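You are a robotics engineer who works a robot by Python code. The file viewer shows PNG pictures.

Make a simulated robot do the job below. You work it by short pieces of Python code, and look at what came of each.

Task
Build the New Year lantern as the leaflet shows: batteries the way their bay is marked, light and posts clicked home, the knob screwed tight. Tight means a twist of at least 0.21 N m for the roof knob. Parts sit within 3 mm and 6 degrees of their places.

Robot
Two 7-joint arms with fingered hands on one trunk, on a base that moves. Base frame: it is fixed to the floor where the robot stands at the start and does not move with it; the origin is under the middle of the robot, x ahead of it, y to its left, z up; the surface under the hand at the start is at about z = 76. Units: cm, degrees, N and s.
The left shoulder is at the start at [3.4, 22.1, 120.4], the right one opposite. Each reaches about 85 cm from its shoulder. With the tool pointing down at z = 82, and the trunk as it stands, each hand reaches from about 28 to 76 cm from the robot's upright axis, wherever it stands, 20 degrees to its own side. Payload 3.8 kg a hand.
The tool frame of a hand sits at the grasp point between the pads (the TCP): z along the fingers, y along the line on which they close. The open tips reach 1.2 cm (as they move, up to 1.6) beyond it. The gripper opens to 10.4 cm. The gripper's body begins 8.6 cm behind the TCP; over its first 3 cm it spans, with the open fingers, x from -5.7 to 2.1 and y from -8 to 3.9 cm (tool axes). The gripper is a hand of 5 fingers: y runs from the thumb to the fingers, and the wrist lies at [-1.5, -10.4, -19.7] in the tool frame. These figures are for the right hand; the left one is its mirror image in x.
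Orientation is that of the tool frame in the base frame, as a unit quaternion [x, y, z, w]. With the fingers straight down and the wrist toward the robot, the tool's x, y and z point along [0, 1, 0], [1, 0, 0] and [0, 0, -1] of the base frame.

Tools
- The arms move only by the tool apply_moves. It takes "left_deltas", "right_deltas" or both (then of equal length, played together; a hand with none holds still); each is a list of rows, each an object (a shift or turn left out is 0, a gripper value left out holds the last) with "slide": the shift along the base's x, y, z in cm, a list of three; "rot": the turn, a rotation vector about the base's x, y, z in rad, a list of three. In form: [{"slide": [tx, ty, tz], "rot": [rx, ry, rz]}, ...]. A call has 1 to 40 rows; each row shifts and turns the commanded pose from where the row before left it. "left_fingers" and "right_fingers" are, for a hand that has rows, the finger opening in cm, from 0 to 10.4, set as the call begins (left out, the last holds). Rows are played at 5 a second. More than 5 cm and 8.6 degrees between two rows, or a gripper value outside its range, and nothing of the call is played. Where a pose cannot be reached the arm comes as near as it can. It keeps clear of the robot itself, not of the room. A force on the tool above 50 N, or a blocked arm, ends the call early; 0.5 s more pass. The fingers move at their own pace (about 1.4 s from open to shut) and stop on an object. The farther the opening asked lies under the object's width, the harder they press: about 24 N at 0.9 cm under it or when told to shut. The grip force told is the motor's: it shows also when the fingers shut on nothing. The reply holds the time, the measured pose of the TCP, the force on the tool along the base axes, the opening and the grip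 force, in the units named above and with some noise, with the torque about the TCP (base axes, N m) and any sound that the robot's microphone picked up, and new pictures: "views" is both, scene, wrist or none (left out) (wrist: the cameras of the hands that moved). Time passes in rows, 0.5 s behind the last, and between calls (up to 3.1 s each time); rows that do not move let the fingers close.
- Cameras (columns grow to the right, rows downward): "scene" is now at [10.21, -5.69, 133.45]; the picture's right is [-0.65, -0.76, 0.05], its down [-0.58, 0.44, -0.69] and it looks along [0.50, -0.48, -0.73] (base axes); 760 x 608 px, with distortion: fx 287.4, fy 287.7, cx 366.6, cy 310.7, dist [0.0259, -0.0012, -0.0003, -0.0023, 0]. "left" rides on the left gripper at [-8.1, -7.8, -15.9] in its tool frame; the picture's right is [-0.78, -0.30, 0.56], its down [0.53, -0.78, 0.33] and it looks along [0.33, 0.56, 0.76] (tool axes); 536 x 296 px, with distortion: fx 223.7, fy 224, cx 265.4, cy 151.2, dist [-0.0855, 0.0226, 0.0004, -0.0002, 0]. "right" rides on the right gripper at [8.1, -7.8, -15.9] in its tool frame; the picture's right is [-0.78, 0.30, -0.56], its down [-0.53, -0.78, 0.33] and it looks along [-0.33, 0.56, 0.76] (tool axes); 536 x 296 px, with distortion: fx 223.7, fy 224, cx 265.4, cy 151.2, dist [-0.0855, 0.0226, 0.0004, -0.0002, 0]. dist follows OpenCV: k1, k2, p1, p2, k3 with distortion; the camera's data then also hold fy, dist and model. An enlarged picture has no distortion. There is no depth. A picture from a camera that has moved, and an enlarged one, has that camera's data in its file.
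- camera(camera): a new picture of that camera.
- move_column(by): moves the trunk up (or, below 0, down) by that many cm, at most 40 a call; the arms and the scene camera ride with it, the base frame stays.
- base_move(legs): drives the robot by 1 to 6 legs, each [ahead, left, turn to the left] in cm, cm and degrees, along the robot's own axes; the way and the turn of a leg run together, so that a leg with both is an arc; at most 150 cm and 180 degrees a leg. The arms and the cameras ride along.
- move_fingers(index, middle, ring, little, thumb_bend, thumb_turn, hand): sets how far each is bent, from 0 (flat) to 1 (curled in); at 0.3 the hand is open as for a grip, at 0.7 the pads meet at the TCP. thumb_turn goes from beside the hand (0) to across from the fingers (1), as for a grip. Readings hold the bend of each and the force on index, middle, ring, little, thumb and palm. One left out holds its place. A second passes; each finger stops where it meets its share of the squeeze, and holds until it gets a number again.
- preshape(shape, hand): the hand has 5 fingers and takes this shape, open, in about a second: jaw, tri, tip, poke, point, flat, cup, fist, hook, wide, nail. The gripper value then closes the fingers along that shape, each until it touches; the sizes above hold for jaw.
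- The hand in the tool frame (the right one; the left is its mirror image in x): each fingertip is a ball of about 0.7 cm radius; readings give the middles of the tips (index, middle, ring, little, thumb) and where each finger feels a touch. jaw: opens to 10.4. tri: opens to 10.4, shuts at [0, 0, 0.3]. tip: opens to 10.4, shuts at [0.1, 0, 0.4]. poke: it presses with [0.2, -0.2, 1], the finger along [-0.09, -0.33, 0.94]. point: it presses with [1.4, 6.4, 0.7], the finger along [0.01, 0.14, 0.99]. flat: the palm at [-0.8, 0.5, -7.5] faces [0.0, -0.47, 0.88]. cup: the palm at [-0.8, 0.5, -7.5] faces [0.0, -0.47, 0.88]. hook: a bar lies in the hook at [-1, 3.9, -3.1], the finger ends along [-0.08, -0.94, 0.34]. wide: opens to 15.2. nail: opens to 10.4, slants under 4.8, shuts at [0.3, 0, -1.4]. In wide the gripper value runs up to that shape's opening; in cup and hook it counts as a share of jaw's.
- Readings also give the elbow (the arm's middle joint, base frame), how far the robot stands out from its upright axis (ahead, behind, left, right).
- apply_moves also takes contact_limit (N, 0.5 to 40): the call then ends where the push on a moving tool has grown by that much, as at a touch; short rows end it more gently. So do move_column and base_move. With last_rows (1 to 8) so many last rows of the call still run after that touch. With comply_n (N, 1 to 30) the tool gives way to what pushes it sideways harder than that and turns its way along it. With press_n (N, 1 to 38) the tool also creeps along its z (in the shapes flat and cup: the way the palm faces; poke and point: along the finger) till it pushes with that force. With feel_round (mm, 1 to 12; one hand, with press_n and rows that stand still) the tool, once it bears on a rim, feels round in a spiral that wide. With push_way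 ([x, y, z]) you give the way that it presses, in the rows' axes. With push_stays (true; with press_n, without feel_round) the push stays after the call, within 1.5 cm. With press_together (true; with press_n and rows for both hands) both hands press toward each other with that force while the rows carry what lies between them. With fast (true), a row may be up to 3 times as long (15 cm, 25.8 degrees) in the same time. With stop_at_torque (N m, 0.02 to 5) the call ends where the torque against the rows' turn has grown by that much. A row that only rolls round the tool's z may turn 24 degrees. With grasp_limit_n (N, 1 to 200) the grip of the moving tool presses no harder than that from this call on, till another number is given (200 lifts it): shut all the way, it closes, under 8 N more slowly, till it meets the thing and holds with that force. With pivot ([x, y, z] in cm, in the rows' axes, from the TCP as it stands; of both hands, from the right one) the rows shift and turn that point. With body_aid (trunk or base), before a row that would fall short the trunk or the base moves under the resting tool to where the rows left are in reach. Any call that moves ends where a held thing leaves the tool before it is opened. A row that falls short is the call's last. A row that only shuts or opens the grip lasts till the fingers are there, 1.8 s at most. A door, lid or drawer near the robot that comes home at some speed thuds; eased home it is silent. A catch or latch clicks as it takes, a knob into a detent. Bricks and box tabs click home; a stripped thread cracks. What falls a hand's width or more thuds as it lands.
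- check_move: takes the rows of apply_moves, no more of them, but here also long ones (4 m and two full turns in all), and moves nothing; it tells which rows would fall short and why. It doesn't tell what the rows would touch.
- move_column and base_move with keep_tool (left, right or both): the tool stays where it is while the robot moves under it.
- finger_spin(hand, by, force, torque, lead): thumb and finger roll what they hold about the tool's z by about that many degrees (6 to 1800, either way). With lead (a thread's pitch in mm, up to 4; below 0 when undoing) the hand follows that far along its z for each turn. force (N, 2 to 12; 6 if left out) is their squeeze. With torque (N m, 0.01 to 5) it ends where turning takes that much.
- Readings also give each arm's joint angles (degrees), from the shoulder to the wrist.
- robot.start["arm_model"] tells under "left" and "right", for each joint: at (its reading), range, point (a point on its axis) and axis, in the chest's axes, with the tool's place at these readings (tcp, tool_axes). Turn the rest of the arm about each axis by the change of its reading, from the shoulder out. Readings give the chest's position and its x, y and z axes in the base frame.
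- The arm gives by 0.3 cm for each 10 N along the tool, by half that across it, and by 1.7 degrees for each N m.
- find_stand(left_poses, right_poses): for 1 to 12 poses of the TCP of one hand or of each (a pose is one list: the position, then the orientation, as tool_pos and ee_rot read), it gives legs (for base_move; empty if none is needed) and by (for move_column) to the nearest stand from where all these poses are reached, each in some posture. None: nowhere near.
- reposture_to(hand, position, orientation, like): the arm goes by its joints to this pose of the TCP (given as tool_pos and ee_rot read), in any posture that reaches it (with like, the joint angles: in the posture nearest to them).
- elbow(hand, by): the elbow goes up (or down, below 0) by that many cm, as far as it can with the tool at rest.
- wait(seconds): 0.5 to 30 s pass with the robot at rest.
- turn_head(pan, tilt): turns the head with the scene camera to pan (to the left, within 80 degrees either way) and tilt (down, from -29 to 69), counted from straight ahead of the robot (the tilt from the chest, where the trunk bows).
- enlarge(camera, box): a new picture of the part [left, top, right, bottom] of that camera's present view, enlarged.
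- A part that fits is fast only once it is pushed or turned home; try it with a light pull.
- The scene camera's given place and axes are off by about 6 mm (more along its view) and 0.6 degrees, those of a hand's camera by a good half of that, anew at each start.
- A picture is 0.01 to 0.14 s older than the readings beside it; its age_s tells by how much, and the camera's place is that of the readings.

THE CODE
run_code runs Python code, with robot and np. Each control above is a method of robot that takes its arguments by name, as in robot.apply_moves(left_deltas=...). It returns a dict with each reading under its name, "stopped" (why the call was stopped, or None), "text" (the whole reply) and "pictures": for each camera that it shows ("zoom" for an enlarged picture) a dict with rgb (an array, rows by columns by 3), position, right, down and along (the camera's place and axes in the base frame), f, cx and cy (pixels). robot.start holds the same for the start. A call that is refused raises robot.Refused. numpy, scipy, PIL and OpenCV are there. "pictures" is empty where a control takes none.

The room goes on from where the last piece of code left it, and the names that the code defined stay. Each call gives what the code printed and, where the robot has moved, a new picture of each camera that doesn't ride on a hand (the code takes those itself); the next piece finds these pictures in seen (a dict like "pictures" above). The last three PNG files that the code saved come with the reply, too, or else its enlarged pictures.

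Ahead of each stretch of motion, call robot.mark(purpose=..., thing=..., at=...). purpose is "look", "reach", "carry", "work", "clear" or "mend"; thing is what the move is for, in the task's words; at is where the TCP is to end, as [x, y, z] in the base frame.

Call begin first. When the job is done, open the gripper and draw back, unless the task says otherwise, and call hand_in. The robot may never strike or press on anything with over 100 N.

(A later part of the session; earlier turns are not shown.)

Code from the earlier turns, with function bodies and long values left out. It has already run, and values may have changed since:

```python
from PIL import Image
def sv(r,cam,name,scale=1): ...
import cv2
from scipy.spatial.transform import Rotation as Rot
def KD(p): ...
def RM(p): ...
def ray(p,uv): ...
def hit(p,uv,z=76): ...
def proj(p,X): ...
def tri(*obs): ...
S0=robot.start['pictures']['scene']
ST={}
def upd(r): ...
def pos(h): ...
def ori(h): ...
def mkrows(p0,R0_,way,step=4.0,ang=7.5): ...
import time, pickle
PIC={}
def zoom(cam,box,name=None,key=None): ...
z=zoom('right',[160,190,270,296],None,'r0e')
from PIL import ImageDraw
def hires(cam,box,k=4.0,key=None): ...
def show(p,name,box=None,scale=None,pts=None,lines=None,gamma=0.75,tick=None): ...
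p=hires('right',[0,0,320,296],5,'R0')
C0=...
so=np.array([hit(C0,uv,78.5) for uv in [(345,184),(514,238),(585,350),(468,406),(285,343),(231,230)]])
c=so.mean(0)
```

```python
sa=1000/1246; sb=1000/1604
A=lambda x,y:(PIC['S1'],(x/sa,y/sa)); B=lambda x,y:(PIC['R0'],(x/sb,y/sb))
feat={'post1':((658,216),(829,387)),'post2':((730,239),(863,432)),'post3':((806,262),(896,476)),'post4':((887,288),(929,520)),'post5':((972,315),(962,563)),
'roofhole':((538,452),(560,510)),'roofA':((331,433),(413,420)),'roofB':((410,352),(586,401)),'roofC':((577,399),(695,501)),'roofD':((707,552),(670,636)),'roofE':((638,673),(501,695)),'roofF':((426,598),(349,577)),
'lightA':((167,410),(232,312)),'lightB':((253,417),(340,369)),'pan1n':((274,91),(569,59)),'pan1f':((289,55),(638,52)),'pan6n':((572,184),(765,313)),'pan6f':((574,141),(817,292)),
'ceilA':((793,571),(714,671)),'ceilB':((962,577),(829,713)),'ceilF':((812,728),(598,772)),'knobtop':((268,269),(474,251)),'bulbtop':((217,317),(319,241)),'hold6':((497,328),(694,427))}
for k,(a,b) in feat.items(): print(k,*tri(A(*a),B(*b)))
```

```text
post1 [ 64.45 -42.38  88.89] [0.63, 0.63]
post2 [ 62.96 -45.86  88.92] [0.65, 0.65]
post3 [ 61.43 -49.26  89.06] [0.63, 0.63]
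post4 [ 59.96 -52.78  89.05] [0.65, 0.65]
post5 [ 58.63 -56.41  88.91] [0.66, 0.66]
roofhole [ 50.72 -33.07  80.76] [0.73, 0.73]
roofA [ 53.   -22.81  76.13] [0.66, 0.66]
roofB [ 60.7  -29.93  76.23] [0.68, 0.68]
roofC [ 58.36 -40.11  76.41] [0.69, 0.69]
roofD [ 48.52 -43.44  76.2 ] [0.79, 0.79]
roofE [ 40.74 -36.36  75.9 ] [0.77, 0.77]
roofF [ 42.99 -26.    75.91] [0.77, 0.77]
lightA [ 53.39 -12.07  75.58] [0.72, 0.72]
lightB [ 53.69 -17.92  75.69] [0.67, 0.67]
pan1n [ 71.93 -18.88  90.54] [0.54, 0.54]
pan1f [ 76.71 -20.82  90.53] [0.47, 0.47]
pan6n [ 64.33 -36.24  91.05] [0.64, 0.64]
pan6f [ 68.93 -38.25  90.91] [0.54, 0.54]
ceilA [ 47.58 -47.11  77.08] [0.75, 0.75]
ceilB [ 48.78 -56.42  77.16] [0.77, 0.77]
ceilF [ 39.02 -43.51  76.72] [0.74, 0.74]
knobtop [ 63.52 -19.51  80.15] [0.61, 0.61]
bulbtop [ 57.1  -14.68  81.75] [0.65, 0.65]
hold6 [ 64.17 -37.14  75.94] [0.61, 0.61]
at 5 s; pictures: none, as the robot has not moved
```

```python
from scipy.optimize import least_squares
AM=robot.start['arm_model']
def rodr(a,t):
    K=np.array([[0,-a[2],a[1]],[a[2],0,-a[0]],[-a[1],a[0],0]]);return np.eye(3)+np.sin(t)*K+(1-np.cos(t))*K@K
MD={h:dict(at=np.array(AM[h]['at']),rg=np.array(AM[h]['range']),pt=np.array(AM[h]['point']),ax=np.array(AM[h]['axis'])/np.linalg.norm(AM[h]['axis'],axis=1)[:,None],tcp=np.array(AM[h]['tcp']),R=np.array(AM[h]['tool_axes']).T) for h in AM}
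def fk(h,q,full=False):
    m=MD[h];R=np.eye(3);t=np.zeros(3);P=[];Ax=[]
    for i in range(7):
        P.append(R@m['pt'][i]+t);Ax.append(R@m['ax'][i])
        Ri=rodr(m['ax'][i],np.radians(q[i]-m['at'][i]));ti=m['pt'][i]-Ri@m['pt'][i]
        t=R@ti+t;R=R@Ri
    return (R@m['tcp']+t,R@m['R'],np.array(P),np.array(Ax)) if full else (R@m['tcp']+t,R@m['R'])
def chest(): return np.array(ST['chest position']),np.array(ST['chest axes']).T
cp,cR=chest(); p_,R_=fk('left',ST['left_joint angles']); print(cp+cR@p_,pos('left'))
def down(psi,tilt=0):  # tool z down, tool y heading psi
    return Rot.from_euler('z',psi,degrees=True)*Rot.from_quat([2**-.5,2**-.5,0,0])
def ik(h,p,R,q0,it=60):
    m=MD[h];q=np.array(q0,float);lo,hi=m['rg'][:,0]+3,m['rg'][:,1]-3
    for k in range(it):
        x,Rx,P,Ax=fk(h,q,True)
        e=np.r_[p-x,20*Rot.from_matrix(R@Rx.T).as_rotvec()]
        if np.linalg.norm(e)<0.03: return q,0
        J=np.vstack([np.cross(Ax,x-P).T,20*Ax.T])
        for _ in range(2):
            dq=J.T@np.linalg.solve(J@J.T+1.0*np.eye(6),e)
            blk=((q<=lo)&(dq<0))|((q>=hi)&(dq>0))
            if not blk.any(): break
            J=J*(~blk)
        dq=np.degrees(dq);dq*=min(1,20/np.abs(dq).max())
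        q=np.clip(q+dq,lo,hi)
    return q,np.linalg.norm(e)
SEEDS={'left':[ST['left_joint angles'],AM['left']['at'],[40,50,-40,70,40,-60,0]],'right':[AM['right']['at'],[45,108,43,136,-63,-63,-70],[40,50,40,70,-40,-60,0]]}
TH=-23.4; U=np.array([np.cos(np.radians(TH)),np.sin(np.radians(TH)),0]);Vv=np.array([-U[1],U[0],0])
def reach(h,stand,X,psi):
    u,v,hd,dz=stand;Rb=Rot.from_euler('z',hd,degrees=True).as_matrix()
    c=u*U+v*Vv+Rb@np.array([-0.5,0,120.7+dz]);Rc=Rb@np.array([[0.9964,0,0.0845],[0,1,0],[-0.0845,0,0.9964]])
    p=Rc.T@(np.array(X)-c);R=Rc.T@down(psi).as_matrix();best=99
    for s in SEEDS[h]:
        q,e=ik(h,p,R,s);best=min(best,e)
        if e==0:break
    return best
psis=list(range(-180,180,20))
T={'pan1':(74.3,-19.8,90),'pan6':(66.6,-37.2,90),'post1':(64.4,-42.4,88),'post6':(57,-60,88),'bat1':(47.5,-15,77),'light':(57,-14.7,80),'bat3':(57.5,-65,77),'top':(39.5,-52,83),'roof':(50.7,-33,80),'lant78':(32.6,-86.4,80),'lantR92':(31.4,-94,92),'lantR107':(31.4,-93,107),'lantL107':(33.7,-80,107),'lantN107':(26,-86,107)}
for stand in [(18,-42,TH,0)]:
  for h in('left','right'):
    print(h,stand,' psi:',psis)
    for k,X in T.items(): print('%9s'%k,''.join('%5s'%('ok' if (e:=reach(h,stand,X,ps))==0 else '%.0f'%e) for ps in psis))
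print(hit(S0,(600,255),0),hit(S0,(760,110),0),hit(S0,(380,520),20))
for uv in [(480,203),(520,237),(545,262)]:print(hit(S0,uv,75.5)@np.array([U,Vv]).T)
```

```text
[ 39.12  38.04 101.98] [ 39.24  38.09 102.14]
left (18, -42, -23.4, 0)  psi: [-180, -160, -140, -120, -100, -80, -60, -40, -20, 0, 20, 40, 60, 80, 100, 120, 140, 160]
     pan1    11   10    9    8    6    3   ok   ok   ok   ok   ok   ok   ok   ok    1    4    6    8
     pan6     4    3    2   ok   ok   ok   ok   ok   ok   ok   ok   ok   ok   ok   ok    1    2    4
    post1     3    3    1   ok   ok   ok   ok   ok   ok   ok   ok   ok   ok   ok   ok    1    3    3
    post6     4    2   ok   ok   ok   ok   ok   ok   ok   ok   ok   ok   ok   ok    2    4    6    4
     bat1    ok   ok   ok   ok   ok   ok   ok   ok   ok   ok   ok   ok   ok   ok   ok   ok    2   ok
    light     0   ok   ok   ok   ok   ok   ok   ok   ok   ok   ok   ok   ok   ok   ok   ok   ok    1
     bat3     9    7    5    2   ok   ok   ok   ok   ok   ok   ok   ok    3    6    7    9   10    8
      top    ok   ok   ok   ok   ok   ok   ok   ok   ok   ok   ok   ok   ok    3    7    7   10   ok
     roof    ok   ok   ok   ok   ok   ok   ok   ok   ok   ok   ok   ok   ok   ok   ok    2    3   ok
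   lant78     7    5    2    0   ok   ok   ok   ok    4    5   10   11   14   13   13   16   17   10
  lantR92    10    8    7    5    3    3    5    8    8   13   14   17   19   16   18   20   24   14
 lantR107    10    8    6    3    1    1    3    6    8   12   12   16   14   15   18   21   25   12
 lantL107     2   ok   ok   ok   ok   ok   ok   ok   ok   ok    1    3    5    6    9   12   16    4
 lantN107     5    2   ok   ok   ok   ok   ok   ok    3    6    6    8   10   12   14   18   21    8
right (18, -42, -23.4, 0)  psi: [-180, -160, -140, -120, -100, -80, -60, -40, -20, 0, 20, 40, 60, 80, 100, 120, 140, 160]
     pan1    39   37   37   37   40   40   32   33   35   33   31   29   28   27   26   30   33   42
     pan6    26   23   22   24   21   19   17   18   14   11   11    9    9   11   13   15   18   29
    post1    22   19   19   18   15   17   12   12    9    6    5    5    6    8   10   12   14   26
    post6    13    9    7    6    4    2   ok   ok   ok   ok   ok   ok   ok    1    5    7   10   15
     bat1    27   27   26   29   29   35   32   25   31   27   28   23   21   23   23   22   25   28
    light    31   30   35   35   32   32   38   35   34   31   30   25   26   27   26   27   25   31
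     bat3    14   10    9    7    5    3    0   ok   ok   ok   ok   ok    2    5    8   10   12   16
      top    11    8    5    2   ok   ok   ok   ok   ok   ok   ok   ok   ok   ok   ok   ok   ok   15
     roof    21   18   18   15   14   13   18   15   11    9    4    3    4    4    6    9   12   24
code12:29: RuntimeWarning: divide by zero encountered in scalar divide
  dq=np.degrees(dq);dq*=min(1,20/np.abs(dq).max())
   lant78     4    3   ok   ok   ok   ok   ok   ok   ok   ok   ok   ok   ok   ok   ok   ok   ok    5
  lantR92     2   ok   ok   ok   ok   ok   ok   ok   ok   ok   ok   ok   ok   ok   ok   ok   ok   ok
 lantR107     1   ok   ok   ok   ok   ok   ok   ok   ok   ok   ok   ok   ok   ok   ok   ok   ok   ok
 lantL107     6    2   ok   ok   ok   ok   ok   ok   ok   ok   ok   ok   ok   ok   ok   ok   ok   19
 lantN107     6    2   ok   ok   ok   ok   ok   ok   ok   ok   ok   ok   ok   ok   ok   ok   ok    4
[  31.52 -289.25    0.  ] [   31.86 -1209.66     0.  ] [ 15.01 -23.74  20.  ]
[114.01 -88.91]
[ 85.97 -88.96]
[ 70.27 -87.34]
at 5 s; pictures: none, as the robot has not moved
```

```python
def leg_to(u,v,hd):
    x,y,h=ST['robot x, y, heading'];D=(u*U+v*Vv)[:2]-np.array([x,y]);th=np.radians(hd-h)
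    a=-np.radians(h)-th/2;d=np.array([[np.cos(a),-np.sin(a)],[np.sin(a),np.cos(a)]])@D
    if abs(th)>1e-6:d*=(th/2)/np.sin(th/2)
    return [float(d[0]),float(d[1]),float(hd-h)]
pl=hires('left',[300,0,536,230],5,'L0x') if False else None
lg=leg_to(7,-46,TH);print(lg)
robot.mark(purpose='reach',thing='lantern base and batteries',at=[55,-30,102])
r=upd(robot.base_move(legs=[lg]));print(r['text'])
r=upd(robot.turn_head(pan=0,tilt=45));S2=r['pictures']['scene']
```

```text
[-2.4793783556529445, -46.74472771275915, -23.4]
time: 8.1
left_tool_pos: [39.09, -26.42, 101.94]
left_ee_rot: [0.696, 0.718, 0.002, 0.0]
left_contact_force: [-0.4, -1.2, 0.0]
left_torque: [-0.01, 0.02, -0.04]
left_grip_width: 10.4
left_grip_force: 0.0
left_shape: jaw
left_bend: [0.3, 0.3, 0.3, 0.3, 0.3, 0.97]
left_finger forces: [0.0, 0.0, 0.0, 0.1, 0.1, 0.0]
left_fingertips: [[-0.6, 5.79, 0.26], [1.07, 5.88, 0.33], [2.78, 5.98, -0.06], [4.25, 5.67, -1.88], [-0.01, -5.94, 0.22]]
left_joint angles: [45.2, 107.9, -42.7, 136.6, 63.3, -63.2, 70.6]
left_elbow: [8.44, 0.43, 127.38]
right_tool_pos: [9.59, -101.54, 108.87]
right_ee_rot: [0.835, 0.551, -0.001, 0.0]
right_contact_force: [0.7, 0.5, 0.1]
right_torque: [-0.01, -0.01, -0.03]
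right_grip_width: 10.37
right_grip_force: 0.0
right_shape: jaw
right_bend: [0.3, 0.3, 0.3, 0.3, 0.3, 0.97]
right_finger forces: [0.0, 0.0, 0.0, 0.0, 0.1, 0.0]
right_fingertips: [[0.61, 5.8, 0.24], [-1.1, 5.86, 0.31], [-2.81, 5.96, 0.02], [-4.3, 5.67, -1.94], [0.01, -5.89, 0.2]]
right_joint angles: [13.6, 53.5, 29.7, 119.7, 60.3, -102.0, 8.3]
right_elbow: [-22.44, -91.93, 104.76]
trunk travel left (down, up): [-27.9, 17.7]
robot x, y, heading: [-11.91, -45.79, -23.0]
stands out: [49.2, 34.8, 58.0, 53.3]
chest position: [-12.24, -45.59, 120.8]
chest axes: [[0.9159, -0.3924, -0.0842], [0.3938, 0.9192, -0.0008], [0.0777, -0.0325, 0.9964]]
head pan, tilt: [10.0, 33.0]
at 9 s; pictures: scene
```

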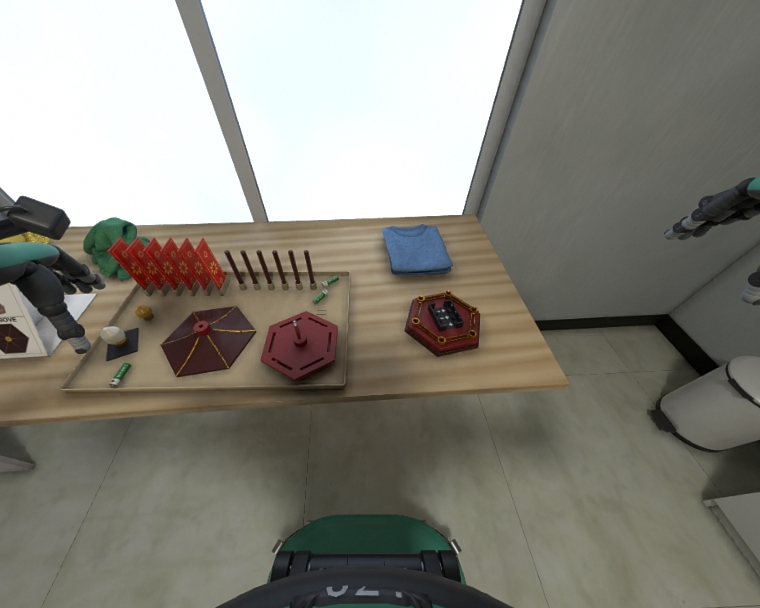

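```python
VW={}
_show=show
def show(p,name,box=None,scale=None,**kw):
    h,w=p['rgb'].shape[:2];l,t,r_,b=[int(x) for x in (box or [0,0,w,h])]
    if scale is None: scale=min(1200/(r_-l),1000/(b-t))
    VW[name[0]]=(p,l,t,scale);print(name,'box',[l,t,r_,b],'scale %.3f'%scale)
    return _show(p,name,[l,t,r_,b],scale,**kw)
def PX(n,x,y):
    p,l,t,s=VW[n];return (p,(l+x/s,t+y/s))
p=hires('scene',[50,220,500,400],6,'S2'); show(p,'a.png')
c=proj(p,[32.6,-86.4,78])[0]; show(p,'b.png',[c[0]-280,c[1]-230,c[0]+280,c[1]+230])
q=hires('left',[200,0,536,230],5,'L2'); show(q,'c.png')
```

```text
a.png box [0, 0, 2648, 1079] scale 0.453
b.png box [2050, 343, 2610, 803] scale 2.143
c.png box [0, 0, 1831, 1256] scale 0.655
at 9 s; pictures: a.png, b.png, c.png
```

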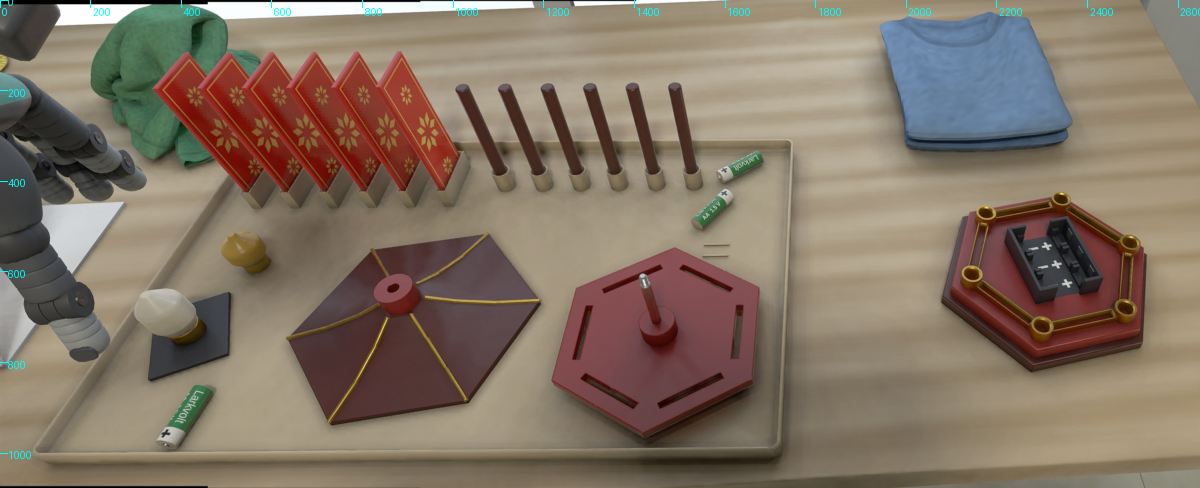

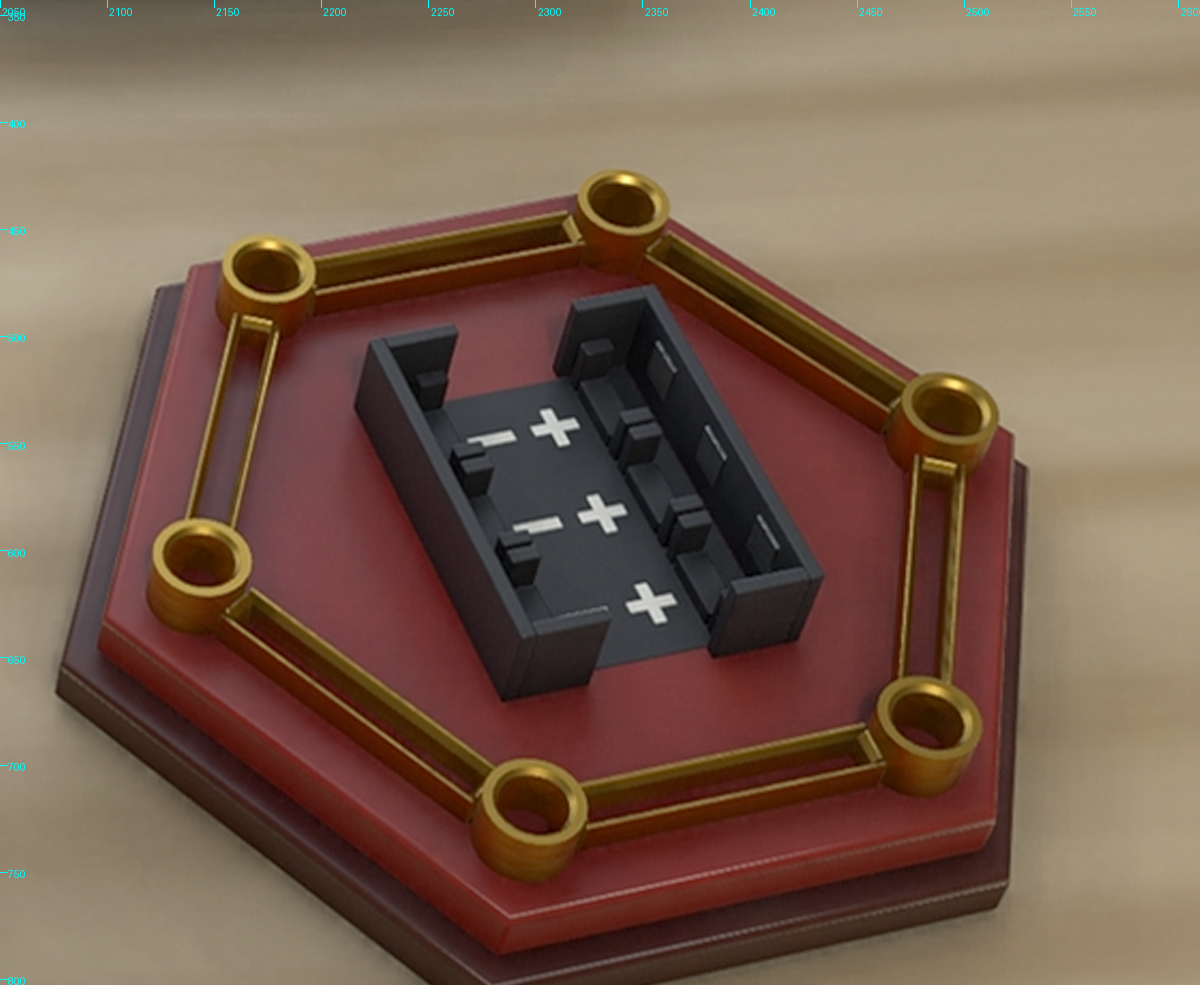

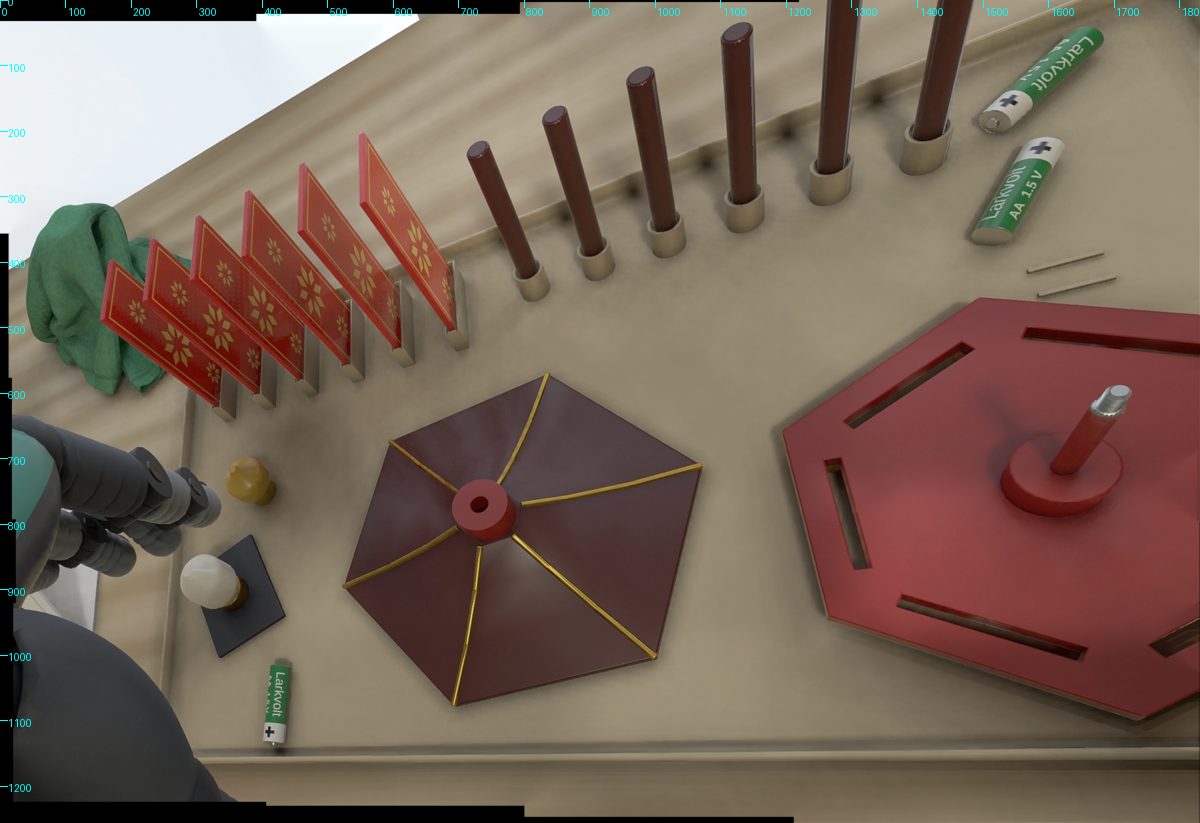

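```python
UV=np.array([U,Vv]).T
for uv in [(380,397),(100,418),(567,385),(475,215)]:print(hit(S2,uv,75.7)@UV)
T={'pan1':(74.3,-19.8,90),'pan1up':(74.3,-19.8,95),'post6':(57,-60,88),'bat1':(47.5,-15,77),'bat3':(57.5,-65,77),'top':(39.5,-52,83),'lant78':(32.6,-86.4,79),'lantR92':(31.4,-94,90),'lantFR92':(38.5,-91.2,90),'lantFR107':(35,-92.6,107),'lantL107':(33.7,-80,107),'lantN107':(26,-86,107)}
psis=list(range(-160,101,20))
for stand in [(22,-48,TH,0),(22,-46,TH-10,0)]:
  for h in('left',):
    print(h,stand,'\n    psi: ',''.join('%5d'%x for x in psis))
    for k,X in T.items(): print('%9s'%k,''.join('%5s'%('ok' if (e:=reach(h,stand,X,ps))==0 else '%.0f'%e) for ps in psis))
```

```text
[ 44.24 -49.46]
[40.16  5.02]
[ 47.23 -89.29]
[112.79 -85.41]
left (22, -48, -23.4, 0) 
    psi:   -160 -140 -120 -100  -80  -60  -40  -20    0   20   40   60   80  100
     pan1     9    9    9    7    4    1   ok   ok   ok   ok   ok   ok   ok    0
   pan1up     8    9    8    6    4   ok   ok   ok   ok   ok   ok   ok   ok   ok
    post6    ok   ok   ok   ok   ok   ok   ok   ok   ok   ok   ok   ok   ok   ok
     bat1    ok   ok   ok   ok   ok   ok   ok   ok   ok   ok   ok   ok   ok   ok
     bat3     3    1   ok   ok   ok   ok   ok   ok   ok   ok   ok   ok    0    3
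      top    ok   ok   ok   ok   ok   ok   ok   ok   ok   ok   ok   ok    2    6
   lant78     0   ok   ok   ok   ok   ok   ok   ok   ok    3    6    6    8    9
  lantR92     4    1   ok   ok   ok   ok   ok    3    8   11   12   14   11   14
 lantFR92     3    1   ok   ok   ok   ok   ok   ok    2    6    7    8   10   11
lantFR107     3    0   ok   ok   ok   ok   ok   ok    4    6    7    8   10   13
 lantL107    ok   ok   ok   ok   ok   ok   ok   ok   ok   ok   ok    1    2    6
 lantN107    ok   ok   ok   ok   ok   ok   ok   ok   ok    2    4    5    8   11
left (22, -46, -33.4, 0) 
    psi:   -160 -140 -120 -100  -80  -60  -40  -20    0   20   40   60   80  100
     pan1     6    7    6    4    1   ok   ok   ok   ok   ok   ok   ok   ok   ok
   pan1up     6    5    5    3    0   ok   ok   ok   ok   ok   ok   ok   ok   ok
    post6    ok   ok   ok   ok   ok   ok   ok   ok   ok   ok   ok   ok   ok    1
     bat1    ok   ok   ok   ok   ok   ok   ok   ok   ok   ok   ok   ok   ok   ok
     bat3     0   ok   ok   ok   ok   ok   ok   ok   ok   ok   ok   ok   ok    0
      top    ok   ok   ok   ok   ok   ok    1    1   ok   ok   ok    2    5    9
   lant78    ok   ok   ok   ok   ok   ok   ok   ok   ok   ok    3    5    5    8
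  lantR92     1   ok   ok   ok   ok   ok   ok   ok    3    5    7    9    9   12
 lantFR92     2   ok   ok   ok   ok   ok   ok   ok   ok    1    4    6    7    9
lantFR107     1   ok   ok   ok   ok   ok   ok   ok   ok    3    4    6    7   11
 lantL107    ok   ok   ok   ok   ok   ok   ok   ok   ok   ok   ok   ok    1    4
 lantN107    ok   ok   ok   ok   ok   ok   ok   ok   ok    0    2    3    6   10
at 9 s; pictures: none, as the robot has not moved
```

```python
lg=leg_to(21.5,-46,-32);print(lg)
r=upd(robot.base_move(legs=[lg]));print(r['text'])
S3=r['pictures']['scene']
```

```text
[14.178496454946073, 1.7546342112290665, -9.0]
time: 11.6
left_tool_pos: [54.61, -39.54, 102.13]
left_ee_rot: [0.751, 0.661, 0.001, 0.001]
left_contact_force: [0.5, 0.4, 0.5]
left_torque: [0.0, -0.01, 0.02]
left_grip_width: 10.4
left_grip_force: 0.1
left_shape: jaw
left_bend: [0.3, 0.3, 0.3, 0.3, 0.3, 0.97]
left_finger forces: [0.0, 0.1, 0.0, 0.1, 0.0, 0.0]
left_fingertips: [[-0.6, 5.79, 0.26], [1.07, 5.88, 0.33], [2.78, 5.98, -0.06], [4.25, 5.67, -1.88], [-0.01, -5.94, 0.22]]
left_joint angles: [45.2, 107.9, -42.7, 136.6, 63.3, -63.2, 70.6]
left_elbow: [28.52, -8.48, 127.2]
right_tool_pos: [13.56, -109.16, 108.83]
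right_ee_rot: [0.876, 0.483, 0.0, 0.0]
right_contact_force: [0.1, 0.1, 0.2]
right_torque: [-0.02, -0.02, 0.0]
right_grip_width: 10.37
right_grip_force: 0.1
right_shape: jaw
right_bend: [0.3, 0.3, 0.3, 0.3, 0.3, 0.97]
right_finger forces: [0.1, 0.1, 0.0, 0.0, 0.0, 0.1]
right_fingertips: [[0.61, 5.8, 0.24], [-1.1, 5.86, 0.31], [-2.81, 5.96, 0.02], [-4.3, 5.67, -1.94], [0.01, -5.89, 0.2]]
right_joint angles: [13.6, 53.5, 29.7, 119.7, 60.3, -102.0, 8.3]
right_elbow: [-16.42, -94.8, 105.04]
trunk travel left (down, up): [-27.9, 17.7]
robot x, y, heading: [1.45, -51.31, -32.6]
stands out: [49.1, 37.5, 57.9, 53.4]
chest position: [0.84, -50.58, 120.81]
chest axes: [[0.8425, -0.5323, -0.0832], [0.5341, 0.8454, 0.0001], [0.0703, -0.0445, 0.9965]]
head pan, tilt: [0.0, 45.1]
at 12 s; pictures: scene
```

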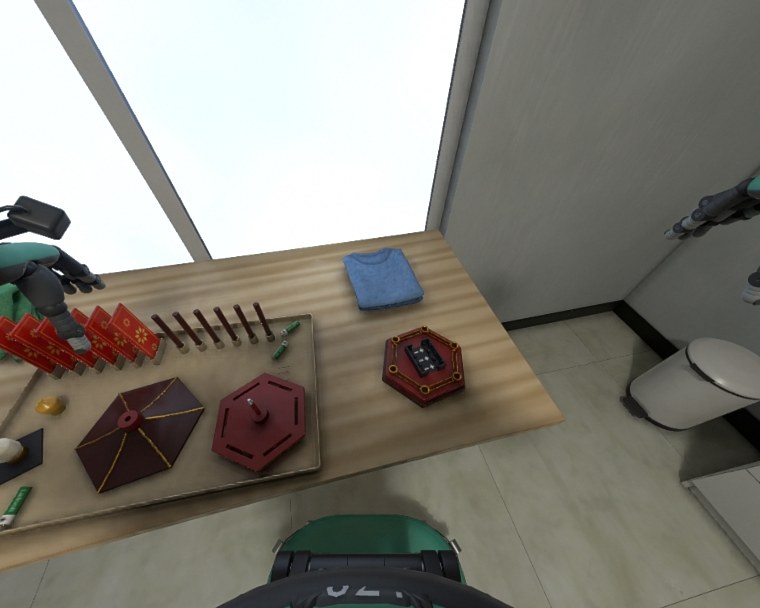

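```python
p=hires('scene',[0,290,480,540],6,'S3'); show(p,'a.png')
q=hires('left',[200,0,536,296],5,'L3'); show(q,'b.png')
for k in('S1','S2','S3','L2','L3','R0'): print(k,[PIC[k][x] for x in('position','right','down','along')])
```

```text
a.png box [0, 0, 2805, 1487] scale 0.428
b.png box [0, 0, 1831, 1606] scale 0.623
S1 [array([ 12.93,   1.64, 134.87]), array([ 0.17, -0.98, -0.01]), array([-0.6 , -0.09, -0.79]), array([ 0.78,  0.15, -0.61])]
S2 [array([ -0.79, -50.63, 133.03]), array([-0.39, -0.92,  0.  ]), array([-0.7 ,  0.3 , -0.64]), array([ 0.59, -0.25, -0.76])]
S3 [array([ 11.45, -57.29, 133.04]), array([-0.53, -0.85, -0.  ]), array([-0.65,  0.41, -0.64]), array([ 0.55, -0.34, -0.76])]
L2 [array([ 31.48, -34.71, 117.83]), array([-0.27, -0.78, -0.56]), array([-0.79,  0.51, -0.33]), array([ 0.55,  0.35, -0.76])]
L3 [array([ 45.81, -46.67, 117.97]), array([-0.39, -0.73, -0.56]), array([-0.7 ,  0.63, -0.33]), array([ 0.6 ,  0.26, -0.76])]
R0 [array([ 33.78, -34.68, 124.8 ]), array([ 0.29, -0.78,  0.56]), array([-0.78, -0.53, -0.33]), array([ 0.56, -0.34, -0.76])]
at 12 s; pictures: a.png, b.png
```

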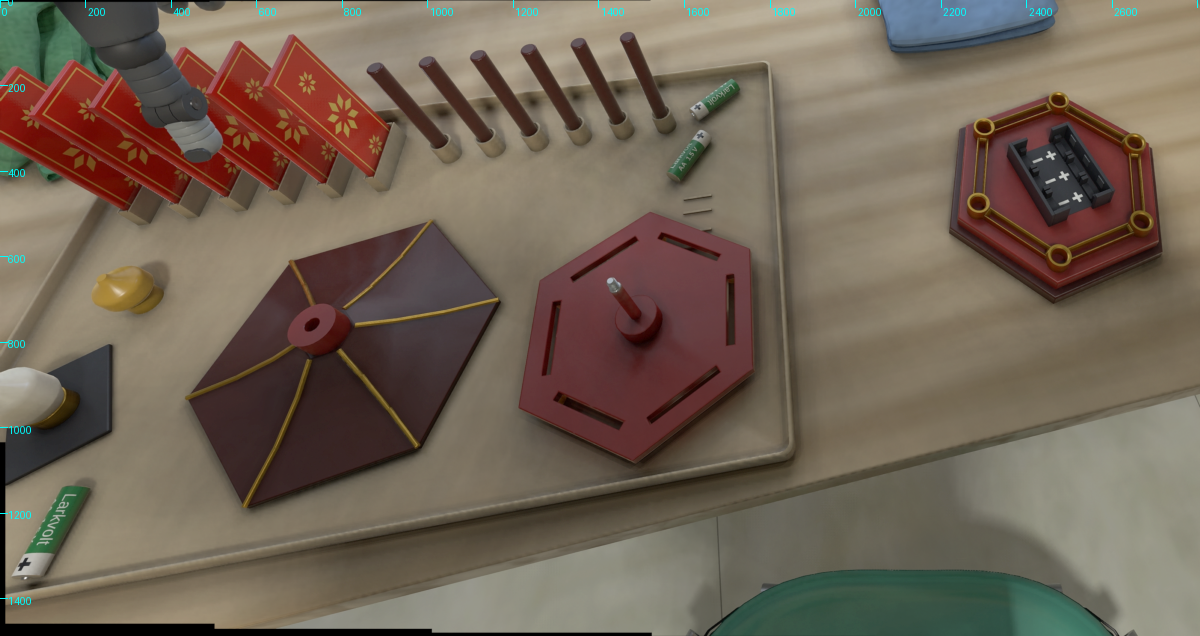

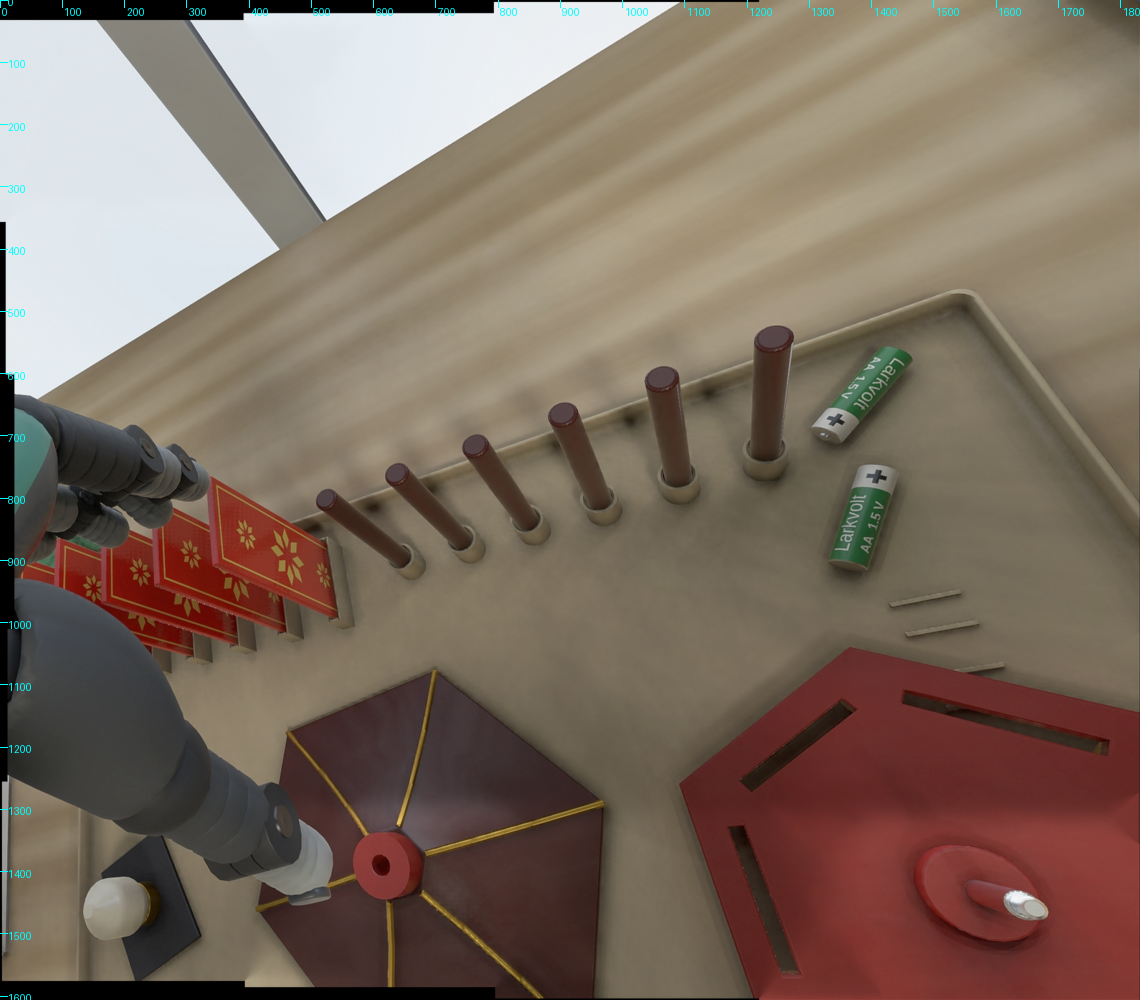

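```python
C0['cam']='scene';PIC['C0']=C0
for k,s in dict(S1=0,R0=0,C0=0,S2=1,L2=1,S3=2,L3=2).items(): PIC[k]['stand']=s
OBS={}  # (pic,feature)->(uv,sigma px)
def addobs(k,d,s=1.0,off=(0,0),sig=None):
    for f,(x,y) in d.items(): OBS[(k,f)]=(np.array([off[0]+x/s,off[1]+y/s]),sig or max(1.0,1.2/s))
addobs('S1',{k:v[0] for k,v in feat.items() if k!='hold6'},sa);addobs('R0',{k:v[1] for k,v in feat.items() if k!='hold6'},sb)
addobs('S1',{'post6':(1062,344)},sa);addobs('R0',{'stud':(785,812),'ceilE':(617,941),'ceilD':(763,970),'lightC':(416,295)},sb)
def seq(pre,names,pts): return {pre+str(n):p for n,p in zip(names,pts)}
addobs('S2',{**seq('post','123456',[(463,88),(505,88),(547,88),(590,87),(632,87),(675,86)]),'roofhole':(393,287),**seq('roof','ABCDEF',[(288,338),(372,249),(487,235),(540,301),(468,401),(330,423)]),**seq('ceil','ABCDF',[(576,287),(675,248),(759,287),(755,381),(552,381)]),'stud':(643,278),'pan6f':(399,53),'pan6n':(376,87),'pan1n':(153,90),'pan1f':(187,54),'lightA':(149,379),'lightB':(229,354),'lightC':(230,293)},1200/2648)
addobs('S2',{**seq('so',[0,5,4,3,2,1],[(268,268),(621,202),(948,409),(928,713),(534,796),(201,556)]),**seq('plus','123',[(555,427),(602,513),(651,603)])},1200/560,(2050,343))
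addobs('L2',{**seq('post','1234',[(478,149),(555,114),(641,75),(737,32)]),'roofhole':(479,504),**seq('roof','ABCDEF',[(343,587),(390,440),(547,373),(702,465),(657,657),(455,706)]),**seq('ceil','ABFE',[(783,434),(980,297),(830,618),(1140,716)]),'stud':(1119,391),**seq('light','ABC',[(220,656),(285,616),(251,536)]),'pan6f':(362,134),'pan6n':(363,199),'pan1n':(102,319),'pan1f':(111,261)},1200/1831)
addobs('S3',{**seq('post','123456',[(375,67),(427,61),(478,55),(529,49),(579,43),(628,37)]),'roofhole':(312,324),**seq('roof','ABCDEF',[(186,398),(291,260),(432,221),(499,300),(419,447),(246,507)]),**seq('ceil','ABCDEF',[(540,281),(651,212),(750,249),(753,371),(636,461),(519,408)]),'stud':(612,282),**seq('so',[0,5,4,3,2,1],[(984,126),(1058,99),(1135,142),(1141,220),(1059,255),(978,204)]),**seq('plus','123',[(1051,156),(1064,176),(1077,197)]),'lightB':(111,431),'lightC':(111,345),'pan6f':(292,35),'pan6n':(265,66)},1200/2805)
addobs('L3',{**seq('post','123456',[(327,497),(397,473),(475,445),(563,413),(662,377),(774,337)]),'roofhole':(381,865),**seq('roof','ABCD',[(257,909),(288,732),(435,670),(604,803)]),'ceilA':(680,786),'ceilB':(850,647),'stud':(1034,909),'lightB':(201,936),'pan6f':(210,479),'pan6n':(214,565)},1000/1606)
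addobs('C0',{**seq('so',[5,4,3,2,1,0],[(345,184),(514,238),(585,350),(468,406),(285,343),(231,230)]),'plus1':(365,275),'plus2':(404,303)},1.0,sig=1.5)
CAL={c:np.zeros(7) for c in('scene','left','right')}; STO={}; PICO={}; CUR=[2]
GROUPS=[['so%d'%i for i in range(6)],['roof'+c for c in 'ABCDEF'],['post%d'%i for i in range(1,7)],['plus1','plus2','plus3'],['lightA','lightB','lightC']]
def cpose(p,cal=None,sto=None,po=None):
    cal=CAL[p['cam']] if cal is None else cal
    if '_R' not in p: p['_R']=RM(p)
    R=p['_R'];o=np.array(p['position'],float)
    o=o+R@cal[3:6];R=R@Rot.from_rotvec(np.radians(cal[:3])).as_matrix()
    if po is not None: o=o+po[3:];R=Rot.from_rotvec(np.radians(po[:3])).as_matrix()@R
    if sto is not None:
        Z=Rot.from_euler('z',sto[2],degrees=True).as_matrix();o=Z@(o-[20,-40,0])+[20+sto[0],-40+sto[1],0];R=Z@R
    return o,R,p['f']*(1+cal[6]/100)
def cor(p):
    if isinstance(p,str): k=p;p=PIC[k]
    else: k=next((k for k,v in PIC.items() if v is p),None)
    o,R,f=cpose(p,None,STO.get(p.get('stand',CUR[0])),PICO.get(k))
    q=dict(p);q.update(position=o,right=R[:,0],down=R[:,1],along=R[:,2],f=f);q.pop('_R',None)
    if 'fy' in q:q['fy']=p['fy']*f/p['f']
    return q
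PT={}
def BA(verbose=True,extra=None):
    pics=sorted({k for k,f in OBS});cnt={}
    for k,f in OBS: cnt[f]=cnt.get(f,0)+1
    fs=sorted(f for f in cnt if cnt[f]>=2);fi={f:i for i,f in enumerate(fs)}
    for f in fs:
        if f not in PT: PT[f]=tri(*[(cor(k),OBS[(k,g)][0]) for k,g in OBS if g==f])[0]
    stands=sorted({PIC[k].get('stand',CUR[0]) for k in pics}-{CUR[0]});cams=list(CAL)
    by={k:[(fi[f],*OBS[(k,f)]) for kk,f in OBS if kk==k and f in fi] for k in pics}
    by={k:(np.array([a[0] for a in v],int),np.array([a[1] for a in v]).reshape(-1,2),np.array([a[2] for a in v])) for k,v in by.items()}
    x0=np.concatenate([CAL[c] for c in cams]+[STO.get(s,np.zeros(3)) for s in stands]+[PICO.get(k,np.zeros(6)) for k in pics]+[PT[f] for f in fs])
    n1=21;n2=n1+3*len(stands);n3=n2+6*len(pics)
    pri=np.r_[[.4,.4,.4,.4,.4,.7,.2],[.25,.25,.25,.22,.22,.4,.2]*2,[.3,.3,.3]*len(stands),[.04,.04,.04,.03,.03,.03]*len(pics)]
    def res(x,det=False):
        X=x[n3:].reshape(-1,3);out=[];dd={}
        for j,k in enumerate(pics):
            p=PIC[k];ci=cams.index(p['cam']);s=p.get('stand',CUR[0])
            o,R,f=cpose(p,x[7*ci:7*ci+7],x[n1+3*stands.index(s):][:3] if s in stands else None,x[n2+6*j:][:6])
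            idx,uv,sg=by[k];c=(X[idx]-o)@R;e=c[:,:2]/c[:,2:]*f+[p['cx'],p['cy']]-uv
            dd[k]=e;out.append((e/sg[:,None]).ravel())
        if det:return dd
        for g in GROUPS:
            z=X[[fi[f] for f in g if f in fi],2];out.append((z-z.mean())/0.03)
        if extra: out.append(extra(lambda f:X[fi[f]],x))
        out.append(x[:n3]/pri);return np.concatenate(out)
    s=least_squares(res,x0,loss='soft_l1',f_scale=1.5,max_nfev=30);x=s.x
    sd=np.sqrt(np.diag(np.linalg.pinv(s.jac.T@s.jac)))
    for i,c in enumerate(cams): CAL[c]=x[7*i:7*i+7]
    for i,t in enumerate(stands): STO[t]=x[n1+3*i:][:3]
    for j,k in enumerate(pics): PICO[k]=x[n2+6*j:][:6]
    for f in fs: PT[f]=x[n3+3*fi[f]:][:3]
    if verbose:
        for i,c in enumerate(cams): print(c,CAL[c],'sd',sd[7*i:7*i+7])
        print('stands',STO);dd=res(x,True)
        for k in pics:
            e=np.linalg.norm(dd[k],axis=1);print(k,'rms %.1f'%np.sqrt((e**2).mean()),'off',PICO[k],[(fs[i],round(float(v),1)) for i,v,g in zip(by[k][0],e,by[k][2]) if v>2.5*g])
    return {f:sd[n3+3*fi[f]:][:3] for f in fs}
sd=BA()
for f in PT: print(f,PT[f],sd[f])
```

```text
scene [ 0.23 -0.14  0.07 -0.03 -0.66  0.99  0.14] sd [0.12 0.11 0.1  0.15 0.21 0.25 0.2 ]
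left [ 0.25  0.05 -0.07  0.07 -0.05 -0.23  0.  ] sd [0.14 0.13 0.12 0.16 0.18 0.29 0.18]
right [ 0.07 -0.14  0.05 -0.17  0.04 -0.06 -0.03] sd [0.18 0.17 0.12 0.2  0.18 0.26 0.2 ]
stands {0: array([-0.08,  0.21,  0.03]), 1: array([-0.07,  0.08, -0.04])}
C0 rms 1.2 off [ 0.02  0.01 -0.01 -0.   -0.   -0.  ] []
L2 rms 1.7 off [ 0.   -0.01  0.01  0.    0.01  0.01] []
L3 rms 1.2 off [-0.    0.01 -0.01 -0.01 -0.01 -0.01] []
R0 rms 1.6 off [ 0.  0.  0. -0.  0. -0.] []
S1 rms 0.9 off [ 0.01 -0.    0.01  0.    0.   -0.  ] []
S2 rms 1.8 off [-0.02  0.   -0.02 -0.   -0.01  0.  ] []
S3 rms 8.0 off [-0.   -0.01  0.02  0.01  0.01  0.  ] [('pan6n', 45.2)]
bulbtop [ 57.44 -13.95  81.97] [0.31 0.26 0.37]
ceilA [ 47.86 -46.03  77.63] [0.25 0.17 0.37]
ceilB [ 49.11 -55.37  77.57] [0.25 0.17 0.37]
ceilC [ 41.58 -60.95  77.74] [0.47 0.18 0.75]
ceilD [ 33.   -57.38  77.38] [0.22 0.17 0.4 ]
ceilE [ 31.96 -48.14  76.99] [0.21 0.16 0.39]
ceilF [ 39.32 -42.42  77.5 ] [0.23 0.17 0.37]
knobtop [ 63.96 -18.74  80.21] [0.34 0.25 0.38]
lightA [ 53.73 -11.38  75.97] [0.29 0.26 0.37]
lightB [ 53.98 -17.22  75.96] [0.29 0.24 0.37]
lightC [ 61.2  -16.9   75.97] [0.32 0.25 0.37]
pan1f [ 77.46 -20.04  90.31] [0.39 0.26 0.34]
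pan1n [ 72.53 -18.1   90.47] [0.36 0.26 0.34]
pan6f [ 69.94 -37.7   90.41] [0.33 0.21 0.33]
pan6n [ 65.28 -35.72  90.58] [0.32 0.2  0.33]
plus1 [ 35.44 -86.64  78.08] [0.22 0.22 0.41]
plus2 [ 33.27 -86.28  78.08] [0.22 0.22 0.41]
plus3 [ 31.07 -85.9   78.08] [0.21 0.22 0.41]
post1 [ 65.51 -41.97  88.31] [0.31 0.19 0.33]
post2 [ 64.   -45.49  88.31] [0.3  0.19 0.33]
post3 [ 62.53 -49.02  88.32] [0.3  0.18 0.33]
post4 [ 61.05 -52.57  88.32] [0.29 0.18 0.33]
post5 [ 59.59 -56.12  88.32] [0.28 0.18 0.33]
post6 [ 58.12 -59.65  88.32] [0.28 0.18 0.33]
roofA [ 53.41 -22.02  76.32] [0.28 0.23 0.36]
roofB [ 61.24 -29.15  76.32] [0.31 0.22 0.36]
roofC [ 59.   -39.41  76.31] [0.29 0.19 0.36]
roofD [ 48.93 -42.66  76.31] [0.26 0.18 0.36]
roofE [ 41.11 -35.57  76.3 ] [0.23 0.18 0.36]
roofF [ 43.33 -25.29  76.3 ] [0.25 0.21 0.36]
roofhole [ 51.17 -32.33  80.87] [0.27 0.2  0.35]
so0 [ 40.51 -83.02  79.14] [0.24 0.21 0.4 ]
so1 [ 34.63 -78.2   79.15] [0.21 0.18 0.4 ]
so2 [ 27.64 -80.9   79.15] [0.2  0.19 0.4 ]
so3 [ 26.4  -88.34  79.15] [0.2  0.22 0.4 ]
so4 [ 32.19 -93.08  79.15] [0.22 0.25 0.4 ]
so5 [ 39.28 -90.42  79.15] [0.24 0.24 0.4 ]
stud [ 40.47 -51.68  85.12] [0.22 0.16 0.34]
at 12 s; pictures: none, as the robot has not moved
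```

```python
del OBS[('S3','pan6n')]; sd=BA(False)
def ortho(p,c,size,z,ppc=40,hd=0,gamma=0.7,polys=None,grid=True,label=''):
    """top view on plane z; picture up = heading hd"""
    p=cor(p) if isinstance(p,str) else p
    sx,sy=(size,size) if np.isscalar(size) else size
    w,h=int(sx*ppc),int(sy*ppc);a=np.array([np.cos(np.radians(hd)),np.sin(np.radians(hd)),0]);rt=np.array([a[1],-a[0],0])
    c=np.array([c[0],c[1],z],float)
    cs=[(0,0),(w,0),(w,h),(0,h)];X=[c+rt*(x-w/2)/ppc-a*(y-h/2)/ppc for x,y in cs]
    Hm=cv2.getPerspectiveTransform(np.float32(cs),np.float32(proj(p,X)))
    o=cv2.warpPerspective(p['rgb'],Hm,(w,h),flags=cv2.INTER_CUBIC|cv2.WARP_INVERSE_MAP)
    I=Image.fromarray((255*(o/255.)**gamma).astype(np.uint8));d=ImageDraw.Draw(I)
    if grid:
        for i in range(-int(sx/2),int(sx/2)+1):
            for j in range(-int(sy/2),int(sy/2)+1):
                x,y=w/2+i*ppc,h/2+j*ppc;s=5 if i==j==0 else 1;d.line([(x-s,y),(x+s,y)],fill=(0,255,255));d.line([(x,y-s),(x,y+s)],fill=(0,255,255))
    if polys is not None:
        Hi=np.linalg.inv(Hm)
        for L in polys:
            q=cv2.perspectiveTransform(proj(p,L)[None].astype(np.float64),Hi)[0];d.line([tuple(v) for v in q],fill=(0,255,0))
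    d.text((3,3),label,fill=(255,255,0));return I
def sheet(ims,name,cols=3):
    w=max(i.width for i in ims);h=max(i.height for i in ims);rows=-(-len(ims)//cols)
    S=Image.new('RGB',(w*cols,h*rows))
    for n,i in enumerate(ims): S.paste(i,(w*(n%cols),h*(n//cols)))
    S.save(name)
sheet([ortho(k,(55,-62),12.5,76.5,40,label=k) for k in('S2','S3','L2','L3')],'a.png',2)
sheet([ortho(k,(48,-14),8,76.5,50,label=k) for k in('S1','S2','S3','L2','R0')],'b.png',3)
so=np.array([PT['so%d'%i] for i in range(6)]);BC=so.mean(0);ang=np.degrees(np.arctan2(*(so-BC)[:,1::-1].T));print(BC,np.linalg.norm(so-BC,axis=1),(ang-60*np.arange(6)+180)%360-180)
ortho('S3',BC,12,79.9,80,hd=-9.5).save('c.png')
```

```text
[ 33.44 -85.67  79.14] [7.54 7.56 7.5  7.53 7.52 7.53] [20.48 20.97 20.65 20.81 20.45 20.79]
at 12 s; pictures: a.png, b.png, c.png
```

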